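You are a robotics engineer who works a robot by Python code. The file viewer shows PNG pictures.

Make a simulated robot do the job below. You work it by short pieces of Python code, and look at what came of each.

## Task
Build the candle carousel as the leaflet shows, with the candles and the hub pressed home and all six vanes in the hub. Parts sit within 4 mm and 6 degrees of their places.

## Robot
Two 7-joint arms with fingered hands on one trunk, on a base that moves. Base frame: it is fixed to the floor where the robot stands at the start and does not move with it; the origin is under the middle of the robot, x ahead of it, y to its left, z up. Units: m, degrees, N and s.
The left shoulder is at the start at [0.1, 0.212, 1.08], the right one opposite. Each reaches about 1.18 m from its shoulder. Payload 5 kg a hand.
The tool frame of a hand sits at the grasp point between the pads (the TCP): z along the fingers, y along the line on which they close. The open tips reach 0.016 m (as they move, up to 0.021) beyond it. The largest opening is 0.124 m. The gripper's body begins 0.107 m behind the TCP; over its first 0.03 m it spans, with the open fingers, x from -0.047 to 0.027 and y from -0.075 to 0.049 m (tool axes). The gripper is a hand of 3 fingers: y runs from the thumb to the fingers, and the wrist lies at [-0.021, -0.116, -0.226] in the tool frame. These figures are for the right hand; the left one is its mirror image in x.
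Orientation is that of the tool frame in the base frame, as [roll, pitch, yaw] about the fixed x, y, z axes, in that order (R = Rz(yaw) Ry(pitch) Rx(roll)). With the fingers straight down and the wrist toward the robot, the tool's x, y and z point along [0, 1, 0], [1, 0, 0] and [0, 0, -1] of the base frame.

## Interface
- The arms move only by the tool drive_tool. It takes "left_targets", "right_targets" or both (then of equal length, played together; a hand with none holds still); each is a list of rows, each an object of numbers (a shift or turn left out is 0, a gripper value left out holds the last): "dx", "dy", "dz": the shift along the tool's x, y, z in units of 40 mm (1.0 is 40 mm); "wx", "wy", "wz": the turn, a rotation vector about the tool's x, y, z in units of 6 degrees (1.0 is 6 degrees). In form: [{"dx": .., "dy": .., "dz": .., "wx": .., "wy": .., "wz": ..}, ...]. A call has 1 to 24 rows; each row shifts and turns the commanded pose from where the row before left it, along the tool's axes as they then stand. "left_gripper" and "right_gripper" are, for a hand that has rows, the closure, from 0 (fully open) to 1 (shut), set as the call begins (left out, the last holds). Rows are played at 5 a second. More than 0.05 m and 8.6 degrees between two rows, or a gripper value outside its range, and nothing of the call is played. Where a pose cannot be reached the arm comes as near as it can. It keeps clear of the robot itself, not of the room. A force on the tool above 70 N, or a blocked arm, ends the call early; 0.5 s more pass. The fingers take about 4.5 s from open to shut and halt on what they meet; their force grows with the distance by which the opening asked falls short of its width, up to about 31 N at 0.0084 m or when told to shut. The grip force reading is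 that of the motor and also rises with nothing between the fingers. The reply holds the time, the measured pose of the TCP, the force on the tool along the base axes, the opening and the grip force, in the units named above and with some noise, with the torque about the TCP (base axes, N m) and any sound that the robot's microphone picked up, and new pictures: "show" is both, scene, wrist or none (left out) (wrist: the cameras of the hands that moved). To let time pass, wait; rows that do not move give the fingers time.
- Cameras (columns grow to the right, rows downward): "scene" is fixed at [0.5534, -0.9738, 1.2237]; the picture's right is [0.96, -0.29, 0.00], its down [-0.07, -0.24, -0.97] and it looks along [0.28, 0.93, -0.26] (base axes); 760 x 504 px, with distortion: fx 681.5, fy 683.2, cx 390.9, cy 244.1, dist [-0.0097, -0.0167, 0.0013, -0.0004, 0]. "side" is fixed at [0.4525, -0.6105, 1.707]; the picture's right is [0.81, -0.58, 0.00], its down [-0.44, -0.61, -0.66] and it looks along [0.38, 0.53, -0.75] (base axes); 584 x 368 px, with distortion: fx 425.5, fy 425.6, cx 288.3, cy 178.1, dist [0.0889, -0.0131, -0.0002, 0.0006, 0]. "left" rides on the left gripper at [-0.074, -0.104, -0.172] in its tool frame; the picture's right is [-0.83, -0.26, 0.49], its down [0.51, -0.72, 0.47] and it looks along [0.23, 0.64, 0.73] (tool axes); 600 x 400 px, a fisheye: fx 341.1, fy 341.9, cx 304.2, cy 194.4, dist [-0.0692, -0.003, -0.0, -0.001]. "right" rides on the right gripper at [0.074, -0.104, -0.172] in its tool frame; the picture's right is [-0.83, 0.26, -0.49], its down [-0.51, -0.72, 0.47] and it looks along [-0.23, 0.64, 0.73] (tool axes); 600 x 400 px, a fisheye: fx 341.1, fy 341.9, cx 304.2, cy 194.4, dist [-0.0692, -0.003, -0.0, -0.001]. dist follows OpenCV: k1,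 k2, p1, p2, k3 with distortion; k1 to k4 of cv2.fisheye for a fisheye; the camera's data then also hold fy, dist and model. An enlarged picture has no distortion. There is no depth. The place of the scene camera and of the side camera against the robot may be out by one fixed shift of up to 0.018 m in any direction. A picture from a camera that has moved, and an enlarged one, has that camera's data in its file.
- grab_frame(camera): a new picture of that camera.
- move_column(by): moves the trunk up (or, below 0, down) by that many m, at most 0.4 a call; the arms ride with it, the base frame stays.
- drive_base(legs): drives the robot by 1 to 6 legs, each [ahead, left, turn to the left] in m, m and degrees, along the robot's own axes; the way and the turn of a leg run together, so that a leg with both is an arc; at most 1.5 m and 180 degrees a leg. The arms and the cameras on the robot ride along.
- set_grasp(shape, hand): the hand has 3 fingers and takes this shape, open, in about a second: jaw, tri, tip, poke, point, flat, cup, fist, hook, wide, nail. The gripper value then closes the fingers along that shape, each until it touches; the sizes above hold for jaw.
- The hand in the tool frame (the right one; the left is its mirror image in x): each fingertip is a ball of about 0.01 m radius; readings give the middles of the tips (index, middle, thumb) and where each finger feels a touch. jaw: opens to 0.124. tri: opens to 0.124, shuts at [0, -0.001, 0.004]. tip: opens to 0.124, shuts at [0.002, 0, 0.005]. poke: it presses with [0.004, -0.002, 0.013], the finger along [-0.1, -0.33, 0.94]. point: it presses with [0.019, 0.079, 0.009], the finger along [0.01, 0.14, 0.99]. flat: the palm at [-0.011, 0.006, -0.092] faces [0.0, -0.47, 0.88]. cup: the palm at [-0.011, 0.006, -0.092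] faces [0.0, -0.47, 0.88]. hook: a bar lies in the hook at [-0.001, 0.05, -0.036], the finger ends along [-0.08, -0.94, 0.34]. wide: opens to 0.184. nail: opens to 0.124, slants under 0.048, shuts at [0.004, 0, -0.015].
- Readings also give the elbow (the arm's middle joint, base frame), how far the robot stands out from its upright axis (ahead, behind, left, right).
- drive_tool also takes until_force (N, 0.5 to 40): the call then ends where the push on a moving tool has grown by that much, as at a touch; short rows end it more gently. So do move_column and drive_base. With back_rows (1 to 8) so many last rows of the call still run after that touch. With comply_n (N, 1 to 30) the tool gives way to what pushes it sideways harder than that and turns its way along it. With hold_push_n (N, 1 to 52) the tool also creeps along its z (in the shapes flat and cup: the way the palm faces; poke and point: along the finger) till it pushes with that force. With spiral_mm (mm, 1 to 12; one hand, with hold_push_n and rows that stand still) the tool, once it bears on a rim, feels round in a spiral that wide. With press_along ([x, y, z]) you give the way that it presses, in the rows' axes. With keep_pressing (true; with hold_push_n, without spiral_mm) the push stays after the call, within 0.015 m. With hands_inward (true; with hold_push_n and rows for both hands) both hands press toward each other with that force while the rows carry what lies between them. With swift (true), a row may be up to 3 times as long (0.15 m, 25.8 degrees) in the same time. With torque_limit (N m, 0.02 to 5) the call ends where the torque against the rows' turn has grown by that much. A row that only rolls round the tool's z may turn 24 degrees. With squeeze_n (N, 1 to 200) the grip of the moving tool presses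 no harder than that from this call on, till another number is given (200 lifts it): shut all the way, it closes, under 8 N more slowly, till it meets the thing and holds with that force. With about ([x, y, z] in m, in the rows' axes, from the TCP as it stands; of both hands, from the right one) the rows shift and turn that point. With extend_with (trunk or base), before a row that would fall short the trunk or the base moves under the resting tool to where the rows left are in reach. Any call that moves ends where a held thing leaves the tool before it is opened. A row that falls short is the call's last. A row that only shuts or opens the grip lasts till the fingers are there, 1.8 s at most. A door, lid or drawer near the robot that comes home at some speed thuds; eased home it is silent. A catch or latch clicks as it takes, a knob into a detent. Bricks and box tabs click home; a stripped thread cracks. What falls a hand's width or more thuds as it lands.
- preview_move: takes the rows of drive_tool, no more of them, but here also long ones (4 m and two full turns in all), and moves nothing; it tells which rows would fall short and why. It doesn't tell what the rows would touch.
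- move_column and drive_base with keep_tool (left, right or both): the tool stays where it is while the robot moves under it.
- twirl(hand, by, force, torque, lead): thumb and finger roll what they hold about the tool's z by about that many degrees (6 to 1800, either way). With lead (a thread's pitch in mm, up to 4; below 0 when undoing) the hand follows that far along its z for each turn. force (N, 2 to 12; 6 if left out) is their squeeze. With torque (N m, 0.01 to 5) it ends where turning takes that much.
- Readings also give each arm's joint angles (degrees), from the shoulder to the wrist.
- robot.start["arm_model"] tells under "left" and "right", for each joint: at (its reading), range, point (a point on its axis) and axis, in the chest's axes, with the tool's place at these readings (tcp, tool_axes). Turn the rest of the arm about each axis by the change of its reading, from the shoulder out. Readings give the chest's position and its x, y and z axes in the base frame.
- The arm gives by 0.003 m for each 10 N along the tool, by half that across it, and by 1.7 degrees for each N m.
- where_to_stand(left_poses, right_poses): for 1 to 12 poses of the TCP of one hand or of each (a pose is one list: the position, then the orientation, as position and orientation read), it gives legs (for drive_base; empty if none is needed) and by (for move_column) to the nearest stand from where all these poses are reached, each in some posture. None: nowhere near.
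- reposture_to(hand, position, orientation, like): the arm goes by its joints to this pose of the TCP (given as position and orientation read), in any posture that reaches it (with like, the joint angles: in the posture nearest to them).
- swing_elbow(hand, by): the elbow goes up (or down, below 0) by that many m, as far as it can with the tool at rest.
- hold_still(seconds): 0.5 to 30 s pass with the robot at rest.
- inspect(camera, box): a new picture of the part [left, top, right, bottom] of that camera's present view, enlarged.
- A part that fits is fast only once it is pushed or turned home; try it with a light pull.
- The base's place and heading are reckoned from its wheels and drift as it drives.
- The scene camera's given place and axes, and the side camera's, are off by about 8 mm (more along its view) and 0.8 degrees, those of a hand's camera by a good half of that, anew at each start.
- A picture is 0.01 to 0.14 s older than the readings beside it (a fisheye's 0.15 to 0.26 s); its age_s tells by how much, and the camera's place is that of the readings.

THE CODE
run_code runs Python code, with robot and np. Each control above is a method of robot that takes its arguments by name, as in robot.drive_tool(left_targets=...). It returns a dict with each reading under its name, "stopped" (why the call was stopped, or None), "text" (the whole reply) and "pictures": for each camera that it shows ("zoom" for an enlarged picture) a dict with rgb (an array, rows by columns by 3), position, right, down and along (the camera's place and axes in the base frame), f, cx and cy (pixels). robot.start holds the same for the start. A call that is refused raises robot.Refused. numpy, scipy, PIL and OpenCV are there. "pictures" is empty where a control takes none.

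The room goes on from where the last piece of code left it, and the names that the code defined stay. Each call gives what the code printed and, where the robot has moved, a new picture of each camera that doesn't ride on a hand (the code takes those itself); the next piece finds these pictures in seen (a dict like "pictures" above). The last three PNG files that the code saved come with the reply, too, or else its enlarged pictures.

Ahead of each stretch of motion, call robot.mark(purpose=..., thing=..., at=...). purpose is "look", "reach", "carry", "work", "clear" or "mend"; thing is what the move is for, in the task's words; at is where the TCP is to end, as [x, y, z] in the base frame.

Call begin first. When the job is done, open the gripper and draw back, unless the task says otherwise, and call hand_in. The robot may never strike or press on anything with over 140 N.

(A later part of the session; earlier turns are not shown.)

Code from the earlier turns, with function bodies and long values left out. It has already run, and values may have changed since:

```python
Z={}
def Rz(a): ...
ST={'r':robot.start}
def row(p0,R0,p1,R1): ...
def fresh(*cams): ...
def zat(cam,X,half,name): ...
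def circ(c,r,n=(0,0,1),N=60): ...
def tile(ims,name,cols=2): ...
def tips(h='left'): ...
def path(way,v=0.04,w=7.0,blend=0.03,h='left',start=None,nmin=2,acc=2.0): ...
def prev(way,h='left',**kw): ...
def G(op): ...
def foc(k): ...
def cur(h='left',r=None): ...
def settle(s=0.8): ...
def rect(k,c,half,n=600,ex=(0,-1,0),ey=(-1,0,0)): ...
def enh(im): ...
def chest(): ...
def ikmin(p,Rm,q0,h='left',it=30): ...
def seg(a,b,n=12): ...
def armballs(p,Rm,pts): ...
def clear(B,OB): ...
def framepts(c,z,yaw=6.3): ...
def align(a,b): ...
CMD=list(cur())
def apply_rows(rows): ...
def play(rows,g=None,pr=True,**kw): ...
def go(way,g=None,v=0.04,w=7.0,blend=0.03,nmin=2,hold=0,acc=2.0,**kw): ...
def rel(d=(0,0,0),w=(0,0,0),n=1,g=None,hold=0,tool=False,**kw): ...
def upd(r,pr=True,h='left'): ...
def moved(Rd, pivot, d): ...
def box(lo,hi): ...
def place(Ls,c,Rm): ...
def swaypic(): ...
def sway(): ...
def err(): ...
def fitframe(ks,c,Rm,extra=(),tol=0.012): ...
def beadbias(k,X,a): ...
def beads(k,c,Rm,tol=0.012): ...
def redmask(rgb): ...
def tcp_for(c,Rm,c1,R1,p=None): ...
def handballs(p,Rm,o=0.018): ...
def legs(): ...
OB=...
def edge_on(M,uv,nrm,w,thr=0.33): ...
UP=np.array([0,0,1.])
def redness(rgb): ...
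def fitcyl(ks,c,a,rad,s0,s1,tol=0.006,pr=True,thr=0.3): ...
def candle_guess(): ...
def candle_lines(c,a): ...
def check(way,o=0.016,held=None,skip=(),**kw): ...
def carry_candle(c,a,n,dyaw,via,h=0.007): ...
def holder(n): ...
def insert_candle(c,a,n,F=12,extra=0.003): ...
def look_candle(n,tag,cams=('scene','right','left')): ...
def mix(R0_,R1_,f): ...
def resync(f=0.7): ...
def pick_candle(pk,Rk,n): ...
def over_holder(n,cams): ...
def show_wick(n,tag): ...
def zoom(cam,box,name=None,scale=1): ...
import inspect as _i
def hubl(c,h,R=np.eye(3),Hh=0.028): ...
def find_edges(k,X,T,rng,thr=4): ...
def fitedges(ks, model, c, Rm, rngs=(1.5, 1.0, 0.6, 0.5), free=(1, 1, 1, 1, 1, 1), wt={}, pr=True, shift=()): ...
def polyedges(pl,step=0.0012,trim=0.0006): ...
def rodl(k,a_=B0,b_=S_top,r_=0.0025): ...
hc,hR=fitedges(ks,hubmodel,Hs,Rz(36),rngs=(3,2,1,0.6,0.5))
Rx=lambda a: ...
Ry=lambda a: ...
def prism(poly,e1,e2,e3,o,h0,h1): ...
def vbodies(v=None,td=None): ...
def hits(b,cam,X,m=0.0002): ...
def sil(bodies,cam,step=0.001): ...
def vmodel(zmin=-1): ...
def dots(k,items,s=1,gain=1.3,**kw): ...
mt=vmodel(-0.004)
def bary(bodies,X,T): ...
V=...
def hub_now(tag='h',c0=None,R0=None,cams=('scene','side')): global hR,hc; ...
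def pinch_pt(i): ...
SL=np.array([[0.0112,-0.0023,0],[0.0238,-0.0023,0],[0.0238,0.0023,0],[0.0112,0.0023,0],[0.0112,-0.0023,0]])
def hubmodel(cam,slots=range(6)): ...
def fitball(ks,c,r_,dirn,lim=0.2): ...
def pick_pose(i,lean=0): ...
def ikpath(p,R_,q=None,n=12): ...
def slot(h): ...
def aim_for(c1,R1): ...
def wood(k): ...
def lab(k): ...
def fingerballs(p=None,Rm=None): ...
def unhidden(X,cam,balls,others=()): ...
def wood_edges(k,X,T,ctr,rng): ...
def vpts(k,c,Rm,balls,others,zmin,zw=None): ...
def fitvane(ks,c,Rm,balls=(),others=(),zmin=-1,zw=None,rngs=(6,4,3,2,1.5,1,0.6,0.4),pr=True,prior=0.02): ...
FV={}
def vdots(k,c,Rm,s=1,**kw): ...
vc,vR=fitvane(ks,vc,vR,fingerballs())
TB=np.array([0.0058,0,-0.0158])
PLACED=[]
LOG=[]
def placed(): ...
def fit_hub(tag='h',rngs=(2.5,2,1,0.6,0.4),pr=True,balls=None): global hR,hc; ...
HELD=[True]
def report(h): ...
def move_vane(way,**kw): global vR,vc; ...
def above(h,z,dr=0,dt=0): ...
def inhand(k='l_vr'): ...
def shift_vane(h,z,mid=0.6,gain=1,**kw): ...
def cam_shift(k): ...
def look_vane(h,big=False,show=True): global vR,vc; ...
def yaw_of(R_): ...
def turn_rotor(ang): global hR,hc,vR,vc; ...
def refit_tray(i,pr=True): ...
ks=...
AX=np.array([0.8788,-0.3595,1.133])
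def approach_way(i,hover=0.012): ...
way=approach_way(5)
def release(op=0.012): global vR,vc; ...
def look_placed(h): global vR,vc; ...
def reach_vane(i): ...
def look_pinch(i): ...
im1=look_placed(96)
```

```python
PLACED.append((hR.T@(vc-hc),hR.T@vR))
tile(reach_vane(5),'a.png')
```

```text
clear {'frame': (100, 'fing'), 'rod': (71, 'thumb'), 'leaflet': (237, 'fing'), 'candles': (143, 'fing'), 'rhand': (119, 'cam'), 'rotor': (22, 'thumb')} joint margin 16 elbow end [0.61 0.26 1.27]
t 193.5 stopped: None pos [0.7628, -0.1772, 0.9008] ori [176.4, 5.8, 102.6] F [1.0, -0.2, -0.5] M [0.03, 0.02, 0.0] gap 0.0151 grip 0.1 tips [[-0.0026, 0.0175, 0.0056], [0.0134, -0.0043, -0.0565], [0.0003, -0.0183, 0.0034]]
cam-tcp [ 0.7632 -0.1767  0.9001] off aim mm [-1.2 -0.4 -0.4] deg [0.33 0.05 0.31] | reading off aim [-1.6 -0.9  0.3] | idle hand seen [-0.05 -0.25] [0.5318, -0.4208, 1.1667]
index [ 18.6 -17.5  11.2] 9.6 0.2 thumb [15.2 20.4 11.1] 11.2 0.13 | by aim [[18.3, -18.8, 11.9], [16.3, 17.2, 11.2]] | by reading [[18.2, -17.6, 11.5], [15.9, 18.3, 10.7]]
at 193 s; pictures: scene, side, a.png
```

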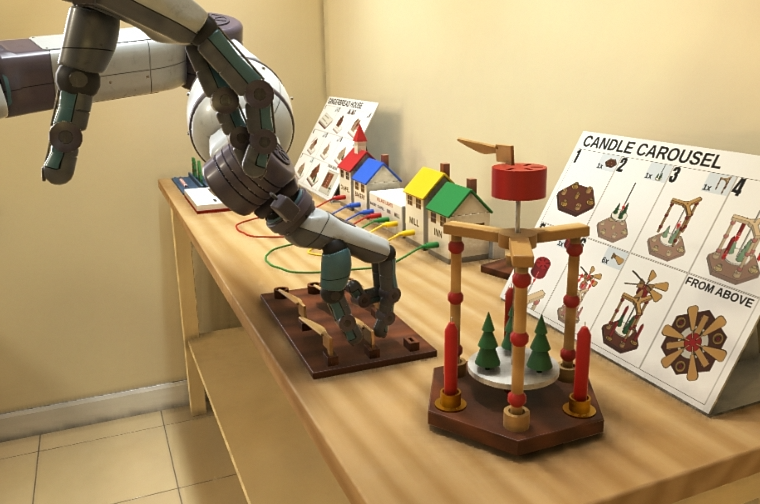

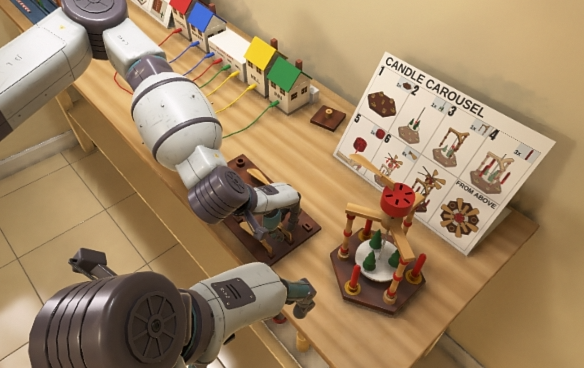

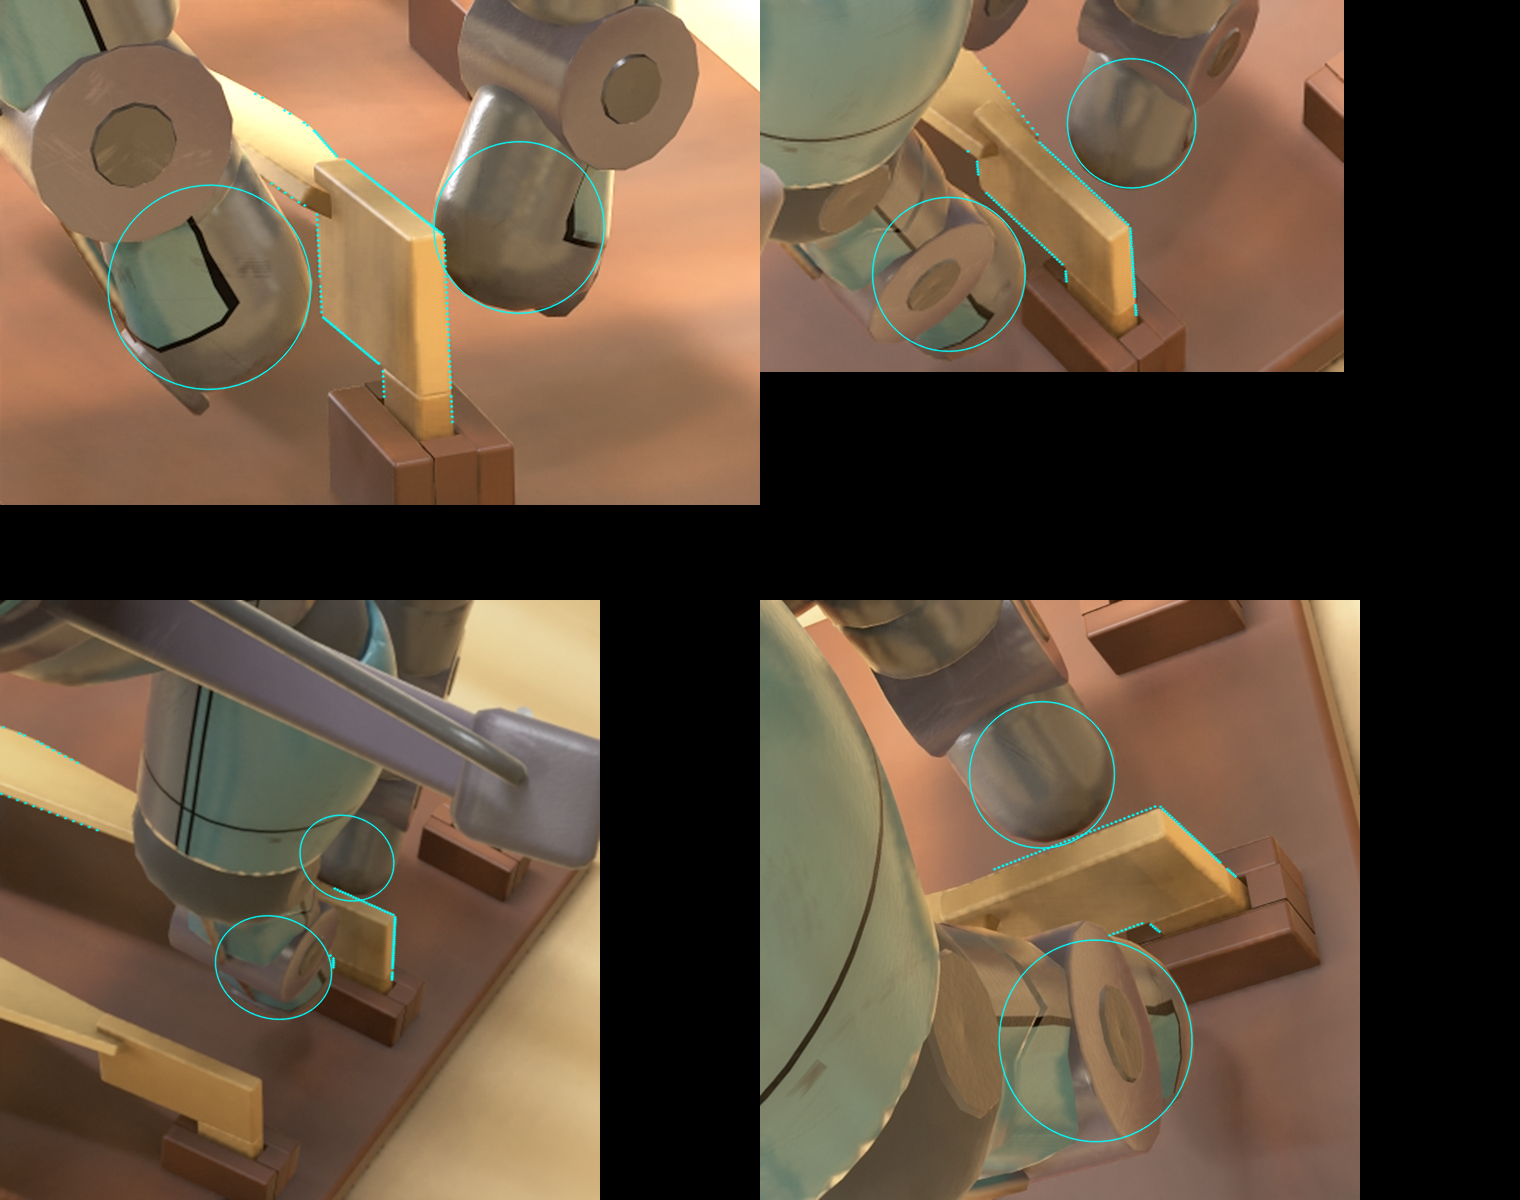

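```python
l=LOG[-3]; print(len(LOG),l[2]); RREL=l[1].T@l[3]; TREL=l[1].T@(l[2]-l[0])+RREL@np.array([-0.0012,0,0.0017])
def fetch(i,h,d=(0,0,0),hover=0.011):
    global vc,vR
    r=rel(d,g=1.0,squeeze_n=10,hold=0) if not np.any(d) else rel(d,g=1.0,squeeze_n=10,hold=1)
    if r['left_grip_force']<7: r=rel(g=1.0)
    assert r['left_grip_force']>7
    p0,R0=CMD; s_,M_=above(h,hover); R1=M_@RREL.T; p1=s_-R1@TREL; dv=(p0-AX)[:2]; dv/=np.linalg.norm(dv)
    robot.mark(purpose='carry',thing='vane',at=[float(p1[0]),float(p1[1]),float(p1[2]-hover-0.014)])
    pl=p0+[0,0.0007,0.016]; way=[(p0+[0,0.002,0.06],R0),(np.r_[p0[:2],1.13],mix(R0,R1,0.15)),(np.r_[AX[:2]+dv*0.16,1.235],mix(R0,R1,0.5)),(np.r_[p1[:2],1.23],R1),(p1,R1)]
    held=[(TREL+RREL@x,r_) for x,r_ in(([0.006,0,-0.012],0.008),([0.06,0,0.013],0.015),([0.088,0,0.013],0.02))]
    assert check(way[:-1],o=0.011,held=held,blend=0.02)>8
    rows=[row(p0+(pl-p0)*a_,R0,p0+(pl-p0)*b_,R0) for a_,b_ in((0,0.15),(0.15,0.4),(0.4,0.7),(0.7,1))]+path(way,v=0.04,blend=0.02,acc=3,start=(pl,R0)); print(len(rows))
    play(rows); vc,vR=s_,M_; HELD[0]=True
    return look_vane(h,big=True)
fetch(5,33,d=(0.0009,-0.0003,0))
```

```text
11 [ 0.8878 -0.3529  1.1456]
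t 194.8 stopped: None pos [0.7654, -0.1771, 0.9009] ori [176.4, 5.8, 102.6] F [-0.3, -0.1, -0.6] M [0.0, 0.0, 0.03] gap 0.0003 grip 9.7 tips [[-0.0036, 0.0081, 0.0048], [0.0125, -0.0053, -0.0614], [0.0, -0.0108, 0.0033]]
   > left_touch: [[-0.0026, 0.0009, 0.0053], -, [-0.0025, -0.0034, 0.003]]
clear {'frame': (101, 'fing'), 'rod': (80, 'held'), 'leaflet': (240, 'fing'), 'candles': (144, 'fing'), 'rhand': (122, 'cam'), 'hub': (61, 'held'), 'rotor': (38, 'held')} joint margin 17 elbow end [0.63 0.16 1.35]
21
t 199.4 stopped: None pos [0.9059, -0.3429, 1.1761] ori [174.8, 0.8, 44.3] F [-1.5, -0.2, -0.8] M [0.01, -0.01, -0.03] gap 0.0002 grip 10.0 tips [[-0.0036, 0.0081, 0.0048], [0.0127, -0.0031, -0.071], [-0.0011, -0.0112, 0.0029]]
   > left_touch: [[-0.0031, 0.001, 0.005], -, [-0.0019, -0.0031, 0.0044]]
fit [ 878.82 -358.02 1132.89] rpy [-0.32  0.51 93.15] {'sc_h': (206, 221, 0.079), 'si_h': (316, 339, 0.066)} {}
vane [ 891.6  -352.01 1161.57] rpy [-0.95  0.14 33.45] sd [0.03 0.03 0.04 0.12 0.07 0.08] {'sc_v': (129, 195, 215), 'si_v': (39, 123, 176), 'sc_vr': (106, 111, 215), 'si_vr': (4, 53, 176), 'r_vr': (3, 63, 185), 'l_vr': (67, 91, 119)} {'l': array([ 1.4, -0.4, -2.4]), 'r': array([ 2.8, -0.3, -2. ])}
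off plan (slot axes) [ 2.28 -2.32  1.83] tips [[16.1, -9.1, 9.6], [14.8, 10.4, 10.0]]
TAB radial 2.26 tangential -2.32 height 12.84 | roll -0.3 pitch 0.2 yaw 0.3
at 199 s; pictures: scene, side, a.png
```

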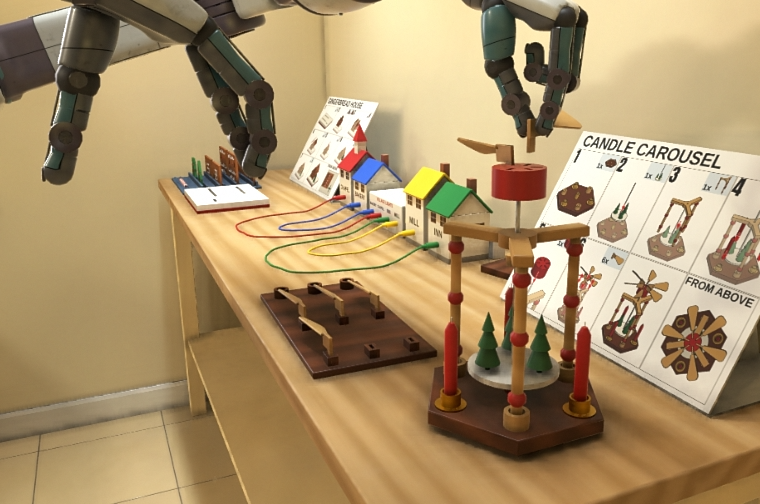

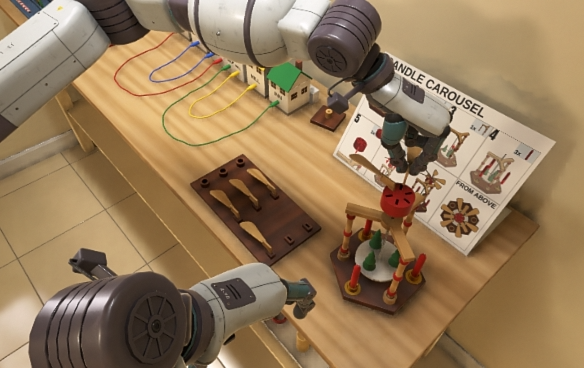

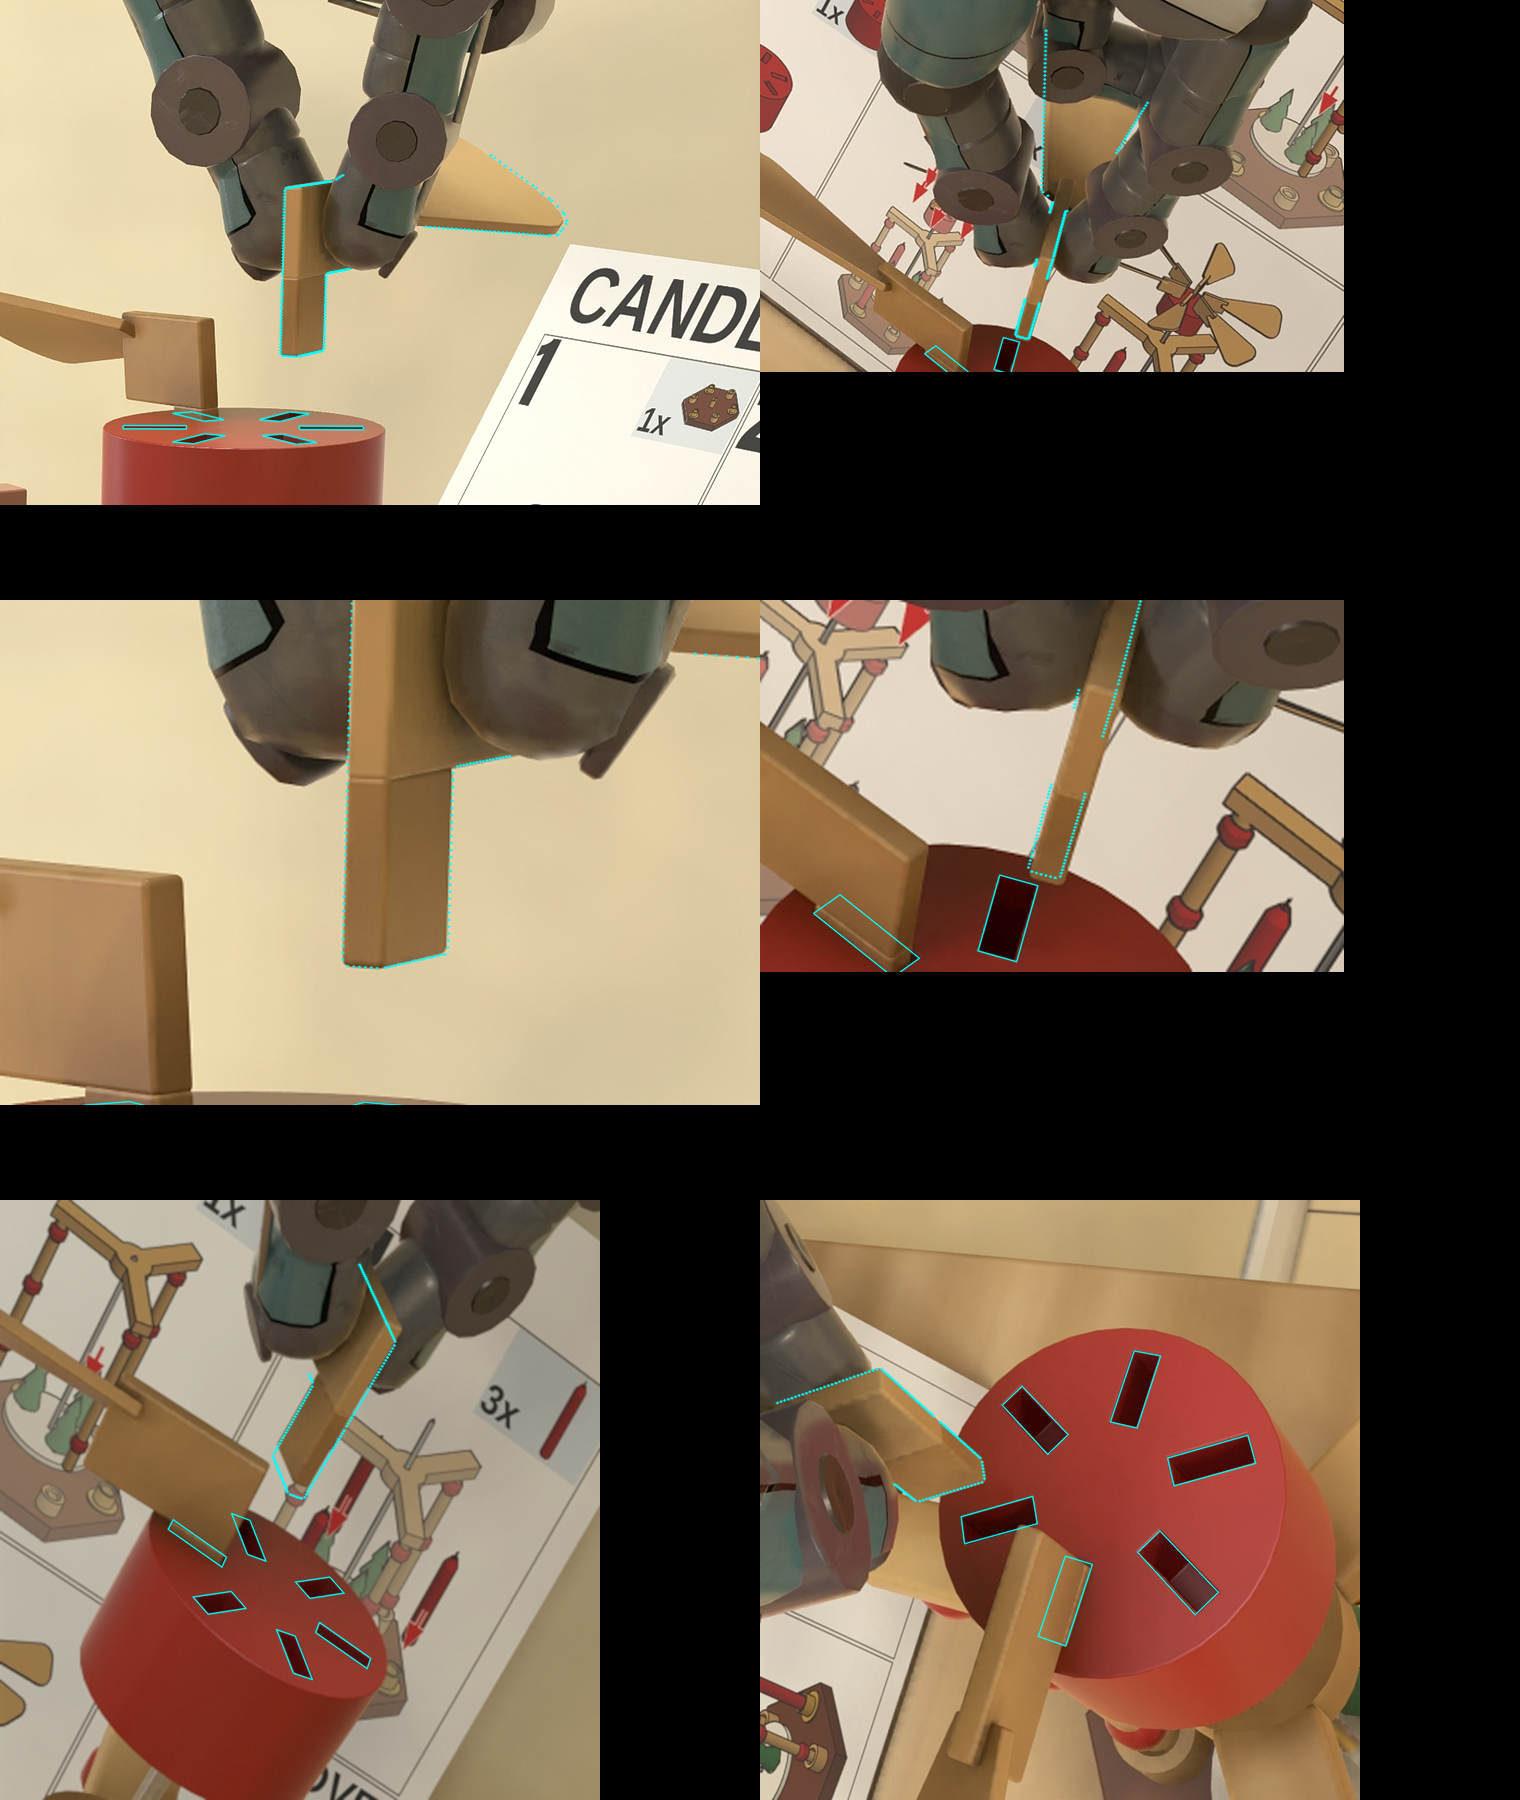

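```python
look_vane(33)
B=fingerballs(); sv=(vc,vR); sh=dict(FV['sh'])
for ks in(['sc_v','si_v','sc_vr','si_vr'],['sc_v','sc_vr','r_vr'],['sc_v','sc_vr','l_vr']):
    vc,vR=fitvane(ks,*sv,B,placed(),zw=hc[2]+0.0005,rngs=(2,1.5,1,0.6,0.4,0.4),sh0={g:sh[g] for g in 'lr'}); report(33)
vc,vR=sv
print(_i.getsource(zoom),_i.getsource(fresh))
```

```text
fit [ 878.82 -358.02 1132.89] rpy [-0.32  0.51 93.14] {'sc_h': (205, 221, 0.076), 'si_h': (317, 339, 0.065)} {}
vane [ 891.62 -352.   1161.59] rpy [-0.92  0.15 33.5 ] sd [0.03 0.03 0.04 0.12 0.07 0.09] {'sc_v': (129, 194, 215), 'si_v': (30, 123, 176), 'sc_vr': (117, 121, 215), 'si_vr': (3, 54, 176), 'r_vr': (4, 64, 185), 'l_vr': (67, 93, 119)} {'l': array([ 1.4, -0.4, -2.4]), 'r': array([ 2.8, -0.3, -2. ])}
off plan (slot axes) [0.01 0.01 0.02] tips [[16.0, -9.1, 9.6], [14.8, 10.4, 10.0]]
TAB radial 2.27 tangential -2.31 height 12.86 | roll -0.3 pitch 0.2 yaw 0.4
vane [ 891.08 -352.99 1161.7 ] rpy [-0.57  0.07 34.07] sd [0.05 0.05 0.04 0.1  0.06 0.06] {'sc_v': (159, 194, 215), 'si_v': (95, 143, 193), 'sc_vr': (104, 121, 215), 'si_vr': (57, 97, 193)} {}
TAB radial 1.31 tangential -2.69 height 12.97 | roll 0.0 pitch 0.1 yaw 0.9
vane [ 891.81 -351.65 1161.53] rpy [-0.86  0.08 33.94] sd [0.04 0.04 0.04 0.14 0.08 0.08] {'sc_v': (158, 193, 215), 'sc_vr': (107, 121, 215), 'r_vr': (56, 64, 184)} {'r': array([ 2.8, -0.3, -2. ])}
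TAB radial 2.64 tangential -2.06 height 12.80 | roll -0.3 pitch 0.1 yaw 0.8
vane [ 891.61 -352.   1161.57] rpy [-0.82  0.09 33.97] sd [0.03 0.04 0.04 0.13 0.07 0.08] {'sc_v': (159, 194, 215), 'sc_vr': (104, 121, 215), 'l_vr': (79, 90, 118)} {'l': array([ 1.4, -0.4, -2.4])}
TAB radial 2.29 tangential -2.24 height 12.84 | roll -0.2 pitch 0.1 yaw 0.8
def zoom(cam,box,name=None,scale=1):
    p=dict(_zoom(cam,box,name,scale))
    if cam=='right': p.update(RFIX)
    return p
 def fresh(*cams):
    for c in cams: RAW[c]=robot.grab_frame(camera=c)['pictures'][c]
at 199 s; pictures: a.png
```

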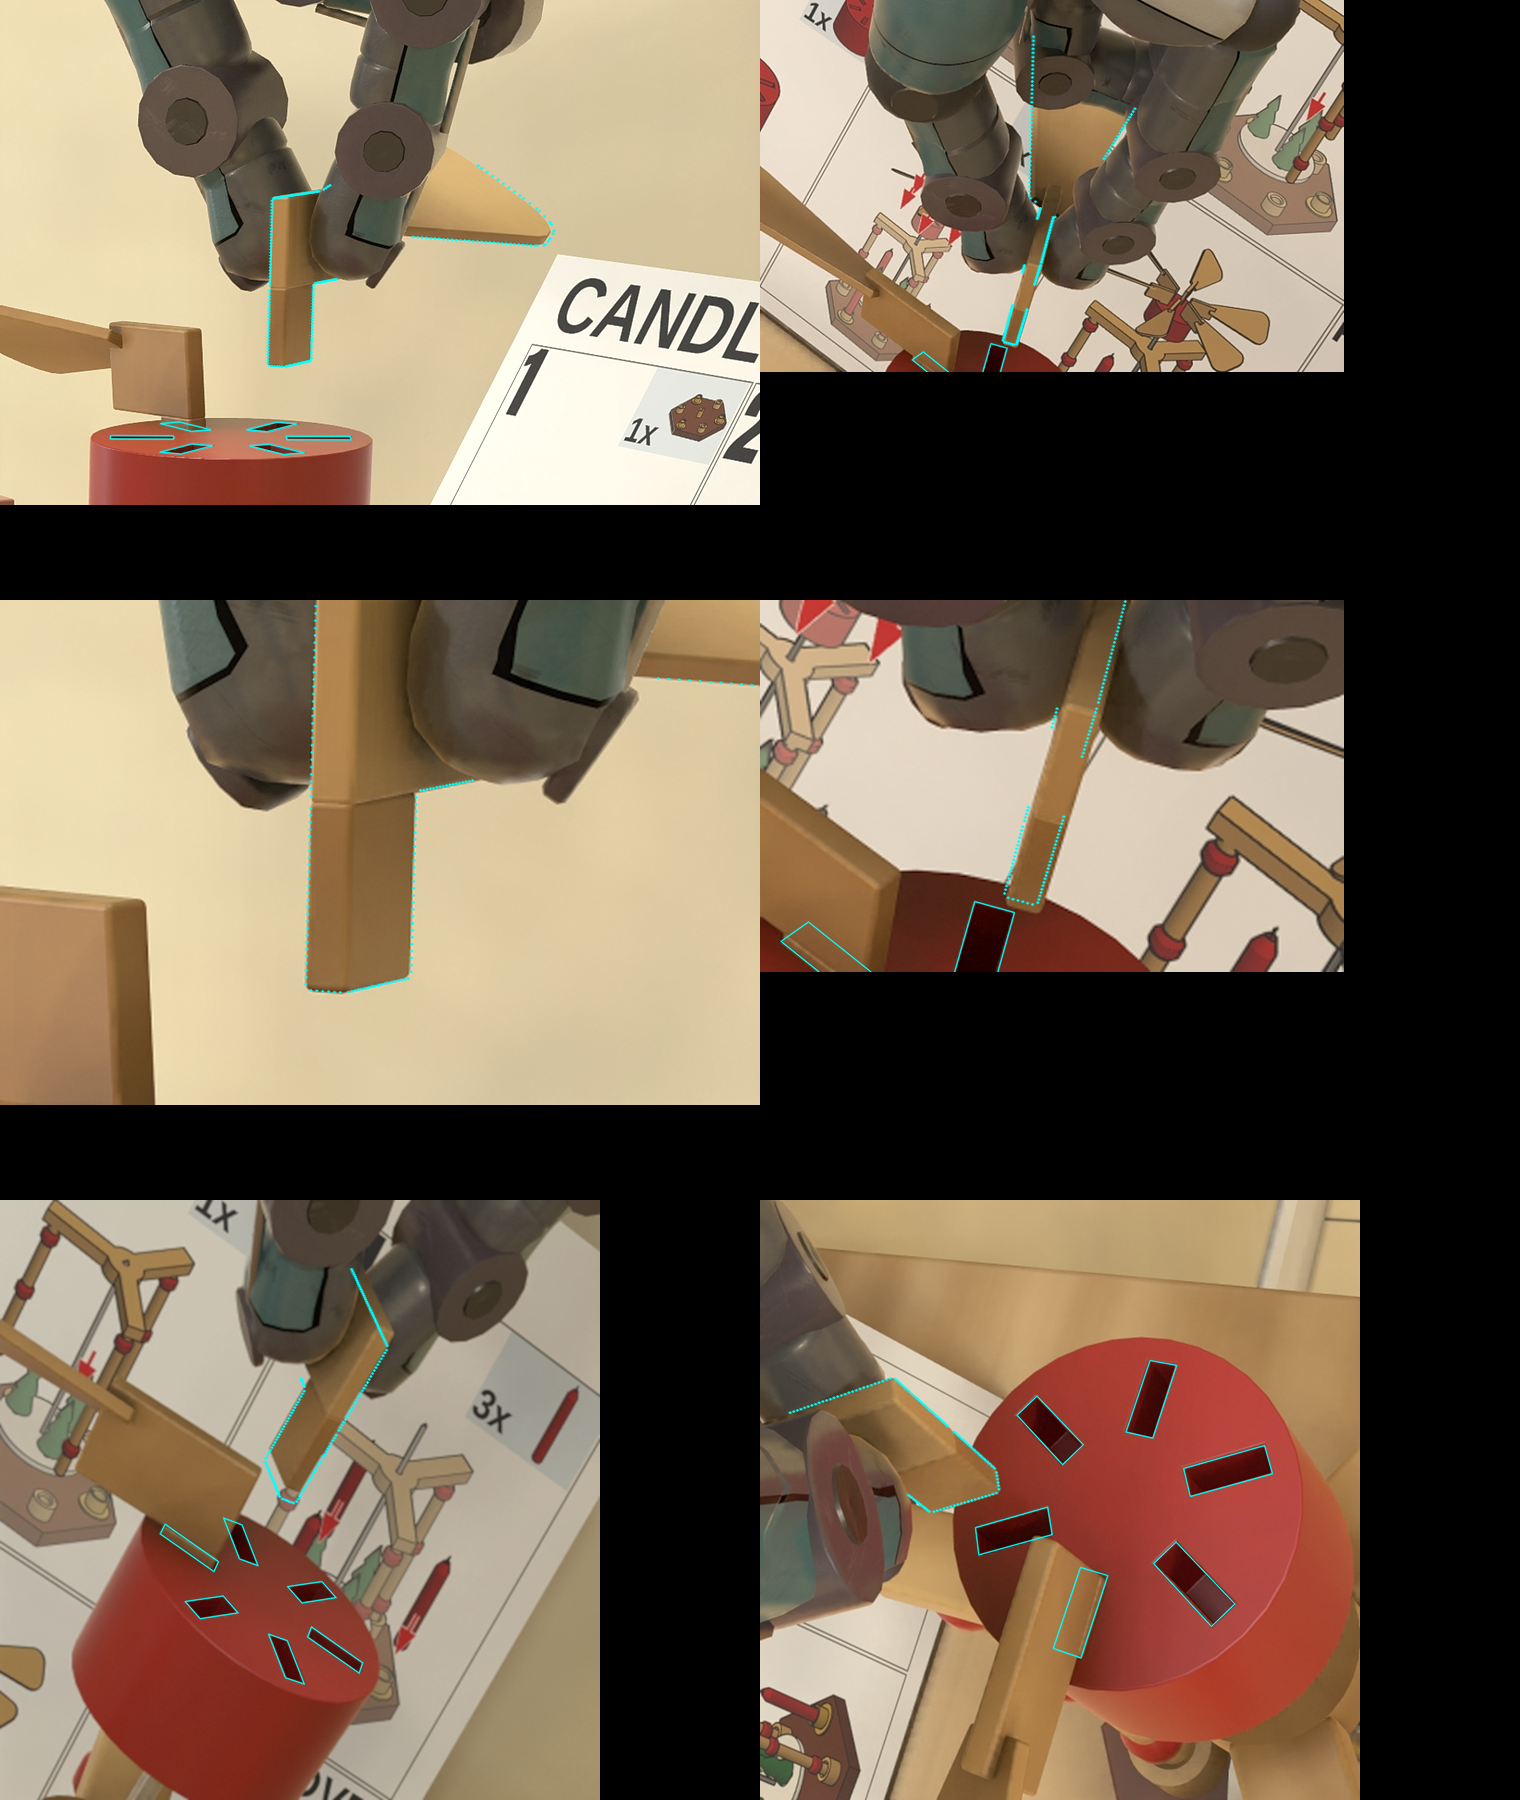

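```python
print({k:Z[k].get('age_s') for k in('sc_vr','si_vr','r_vr','l_vr')})
vc=vc+slot(33)[1]@np.array([-0.0005,-0.0002,0])
shift_vane(33,0.005,hold=2,v=0.0025)
look_vane(33); print({k:Z[k].get('age_s') for k in('sc_vr','si_vr','r_vr','l_vr')})
def cross(h):
    global vc,vR
    B=fingerballs(); sv=(vc,vR); F_=dict(FV); sh=F_['sh']
    for ks in(['sc_v','si_v','sc_vr','si_vr'],['sc_v','sc_vr','r_vr'],['sc_v','sc_vr','l_vr']):
        vc,vR=fitvane(ks,*sv,B,placed(),zw=hc[2]+0.0005,rngs=(1.5,1,0.6,0.4),sh0={g:sh[g] for g in 'lr'},pr=False); print('   ',ks[-1],end=' '); report(h)
    vc,vR=sv; FV.update(F_)
cross(33)
```

```text
{'sc_vr': 0.023, 'si_vr': 0.041, 'r_vr': 0.218, 'l_vr': 0.165}
t 201.0 stopped: None pos [0.903, -0.3409, 1.1681] ori [174.8, 0.9, 44.3] F [1.0, 0.5, -0.5] M [0.01, -0.02, -0.01] gap 0.0002 grip 9.6 tips [[-0.0036, 0.0081, 0.0048], [0.0127, -0.0031, -0.071], [-0.0011, -0.0112, 0.0029]]
   > left_mean force: [0.05, -0.02, -0.09]
   > left_touch: [[-0.0034, 0.0007, 0.005], -, [-0.0026, -0.0031, 0.0042]]
fit [ 878.81 -358.02 1132.89] rpy [-0.31  0.52 93.19] {'sc_h': (206, 221, 0.076), 'si_h': (311, 336, 0.047)} {}
vane [ 887.94 -351.48 1154.72] rpy [-0.59  0.01 34.12] sd [0.03 0.03 0.04 0.09 0.06 0.06] {'sc_v': (138, 195, 223), 'si_v': (70, 128, 183), 'sc_vr': (98, 128, 223), 'si_vr': (62, 93, 183), 'r_vr': (58, 112, 170), 'l_vr': (60, 108, 126)} {'l': array([2.3, 0.2, 0.1]), 'r': array([ 3.3,  0.3, -1.9])}
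off plan (slot axes) [-0.48  0.36  1.02] tips [[17.3, -9.8, 10.8], [16.3, 9.7, 11.1]]
TAB radial -0.48 tangential 0.34 height 6.03 | roll 0.0 pitch 0.0 yaw 0.9
{'sc_vr': 0.021, 'si_vr': 0.039, 'r_vr': 0.216, 'l_vr': 0.197}
    si_vr TAB radial -0.28 tangential 0.45 height 6.14 | roll 0.2 pitch 0.1 yaw 1.0
    r_vr TAB radial -0.44 tangential 0.27 height 6.03 | roll -0.3 pitch 0.1 yaw 0.9
    l_vr TAB radial -0.54 tangential 0.25 height 6.17 | roll -0.2 pitch 0.2 yaw 0.9
at 201 s; pictures: scene, side, a.png
```

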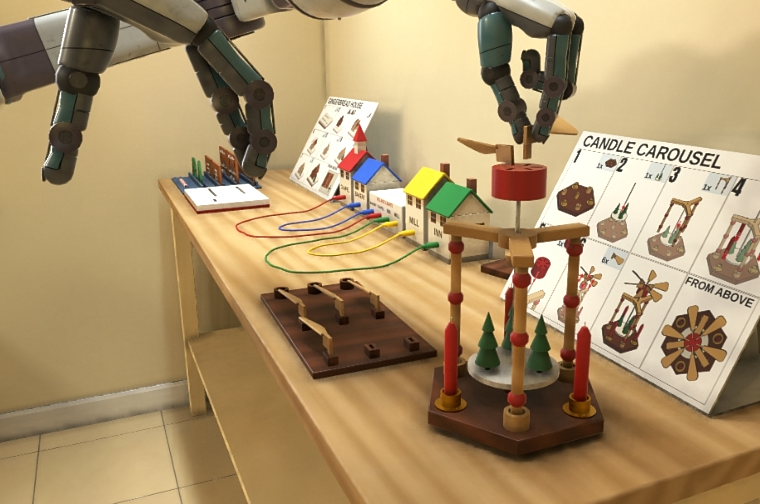

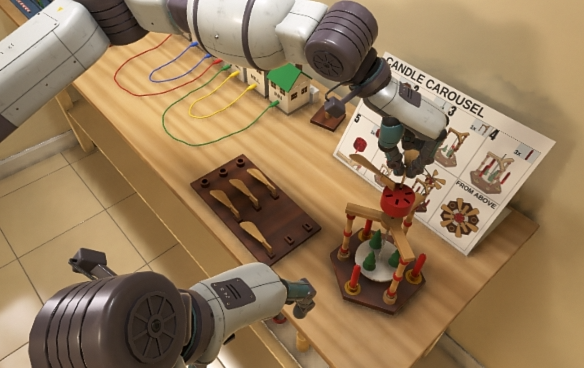

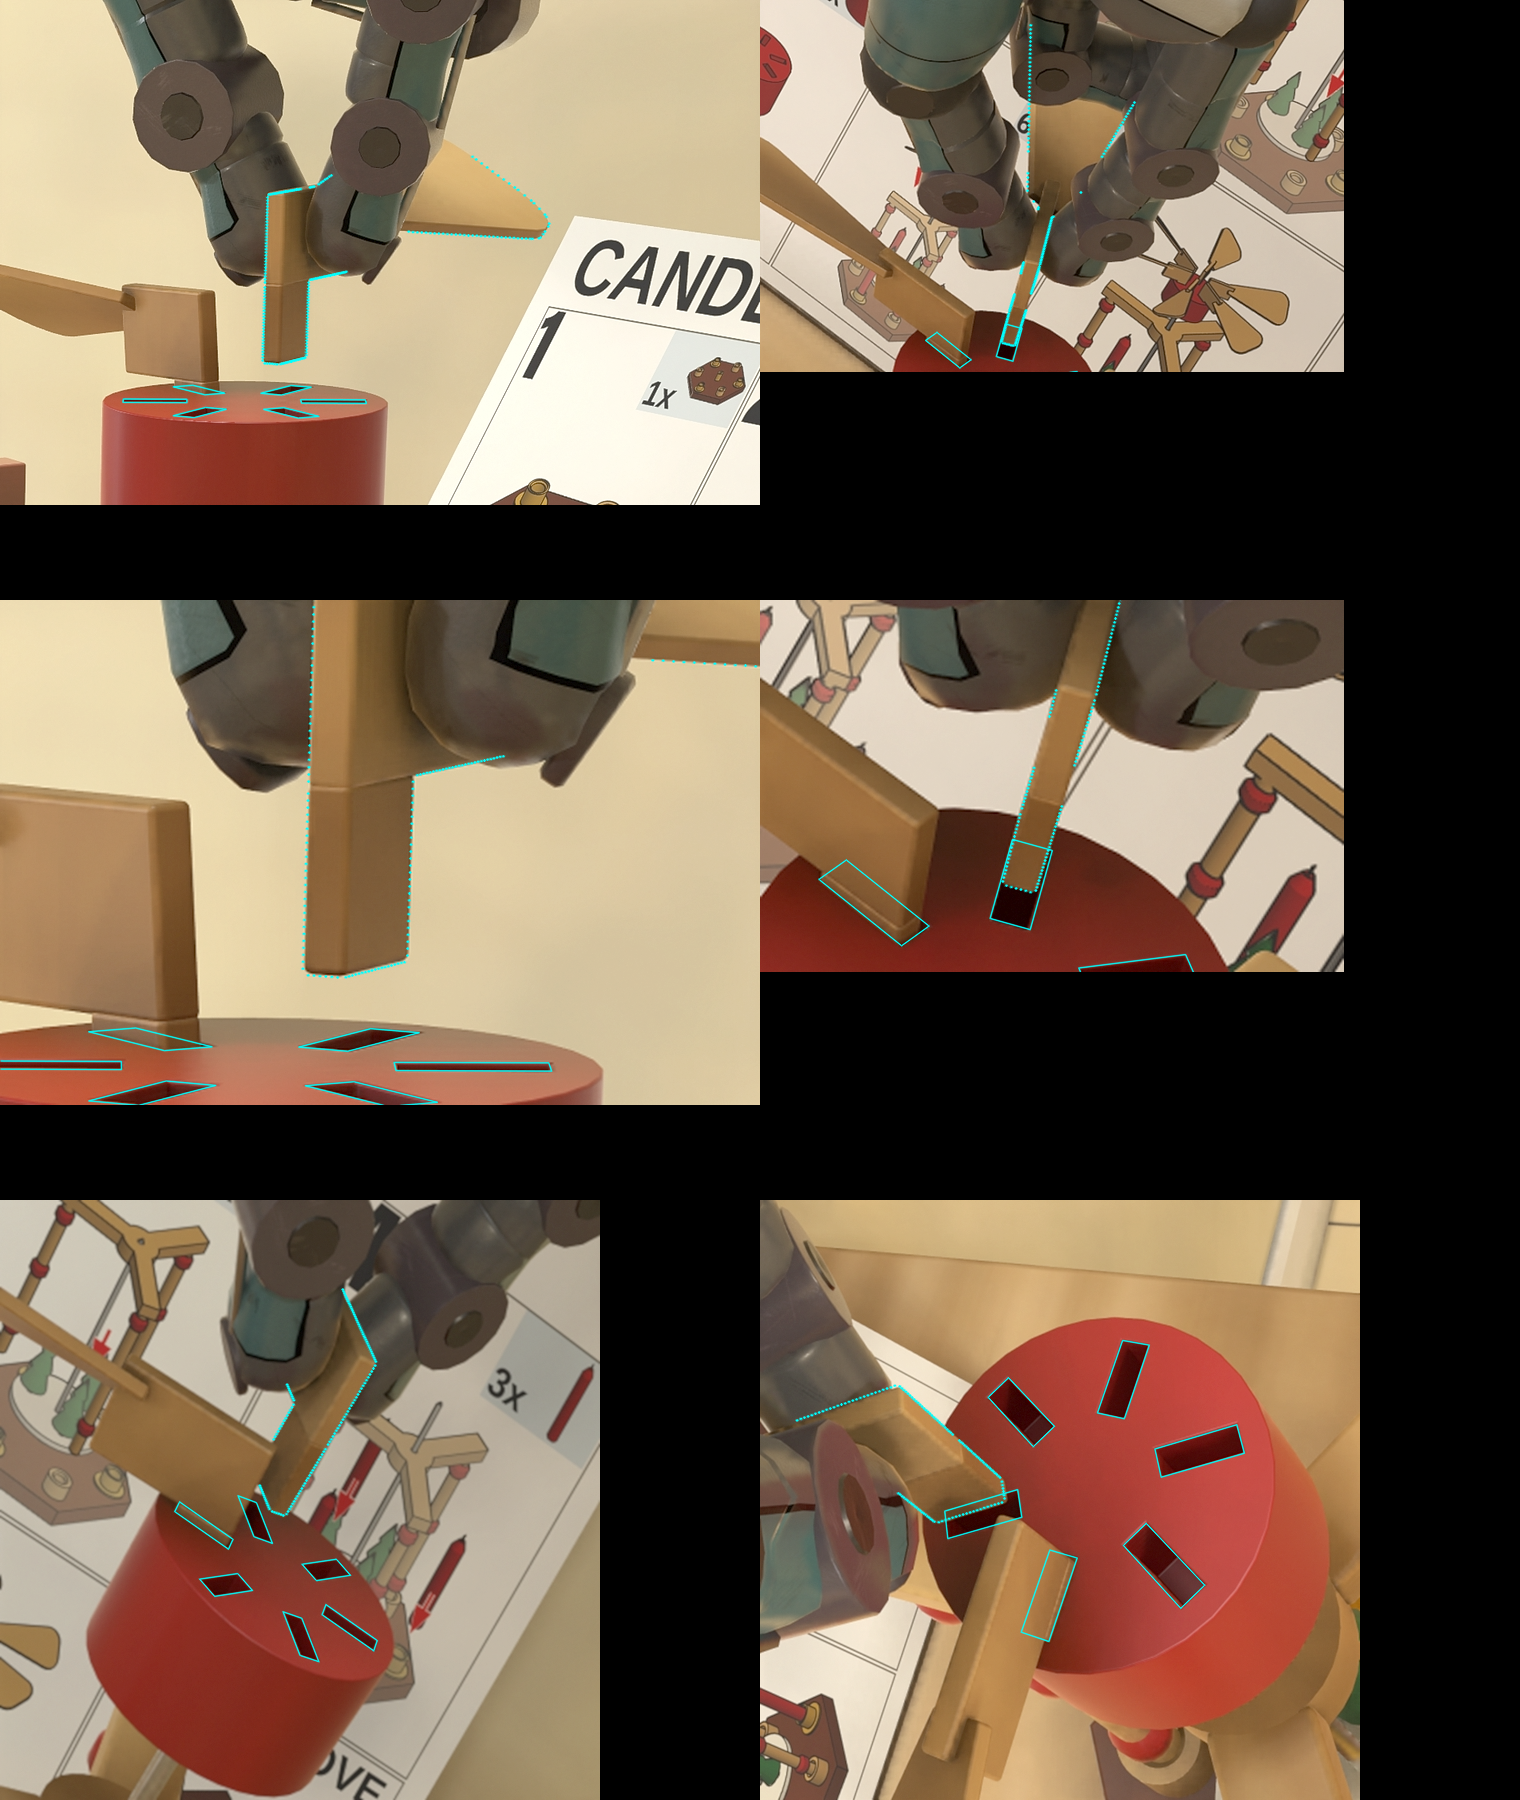

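```python
def look_vane(h,big=False,show=True):
    global vc,vR
    settle(0.6); kh,m=fit_hub()
    ks=[zat(c_,vc+vR@[0.045,0,0.003],0.055,'v') for c_ in('scene','side')]+[zat(c_,vc+vR@[0.008,0,-0.005],0.022,'vr') for c_ in('scene','side')]+[zat(c_,(vc+hc)/2,0.04,'vr') for c_ in('right','left')]
    pc=vc+vR@TB; B=fingerballs()
    vc,vR=fitvane(ks,vc,vR,B,placed(),zw=hc[2]+0.0005,rngs=((6,4,3) if big else ())+(2.5,2,1.5,1,0.6,0.4,0.4))
    print('off plan (slot axes)',np.round(slot(h)[1].T@(vc+vR@TB-pc)*1000,2),'tips',np.round((tips()[[0,2]]-vc)@vR*1000,1).tolist())
    LOG.append((CMD[0].copy(),CMD[1].copy(),vc,vR,ST['r']['left_joint angles'],ST['r']['chest position'],dict(FV['sh'])))
    if show: tile([vdots(k,vc,vR,lines=[hc+SL@(hR@Rz(60*i)).T for i in range(6)] if k[1]!='_' else []) for k in ks[2:]],'a.png')
    sv=(vc,vR); F_=dict(FV)
    try:
        s,f,n=cam_shift('l_vr'); vc,vR=fitvane(['sc_v','sc_vr','l_vr'],*sv,B,placed(),zw=hc[2]+0.0005,rngs=(1.5,1,0.6,0.4),sh0={'l':s},pr=False); print('   (left cam, lock %.2f)'%f,end=' '); report(h)
    except Exception as e: print(e)
    vc,vR=sv; FV.update(F_)
    return report(h)
vc=vc+slot(33)[1]@np.array([0.00012,0.00007,0])
shift_vane(33,0.0015,hold=1,v=0.002)
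e,w=look_vane(33)
```

```text
t 202.2 stopped: None pos [0.9029, -0.3418, 1.1636] ori [174.8, 0.9, 44.3] F [-0.5, 0.4, 0.0] M [-0.01, 0.01, 0.02] gap 0.0002 grip 10.3 tips [[-0.0036, 0.0081, 0.0048], [0.0127, -0.0031, -0.071], [-0.0011, -0.0112, 0.0029]]
   > left_touch: [[-0.0029, 0.0008, 0.0053], -, [-0.0021, -0.0031, 0.0031]]
fit [ 878.83 -358.03 1132.89] rpy [-0.31  0.51 93.11] {'sc_h': (202, 221, 0.073), 'si_h': (313, 337, 0.065)} {}
vane [ 888.71 -351.61 1149.89] rpy [-0.57  0.02 34.12] sd [0.05 0.05 0.04 0.09 0.06 0.06] {'sc_v': (140, 195, 218), 'si_v': (77, 139, 191), 'sc_vr': (105, 122, 218), 'si_vr': (53, 92, 191), 'r_vr': (83, 102, 158), 'l_vr': (95, 102, 113)} {'l': array([-0.1,  0.1, -0.1]), 'r': array([0.4, 0.1, 0.7])}
off plan (slot axes) [ 0.09 -0.13 -0.3 ] tips [[15.6, -8.8, 10.8], [14.6, 10.7, 11.1]]
   (left cam, lock 0.89) TAB radial 0.01 tangential -0.19 height 1.22 | roll -0.3 pitch 0.1 yaw 1.0
TAB radial 0.08 tangential -0.09 height 1.20 | roll 0.0 pitch 0.0 yaw 1.0
at 202 s; pictures: scene, side, a.png
```

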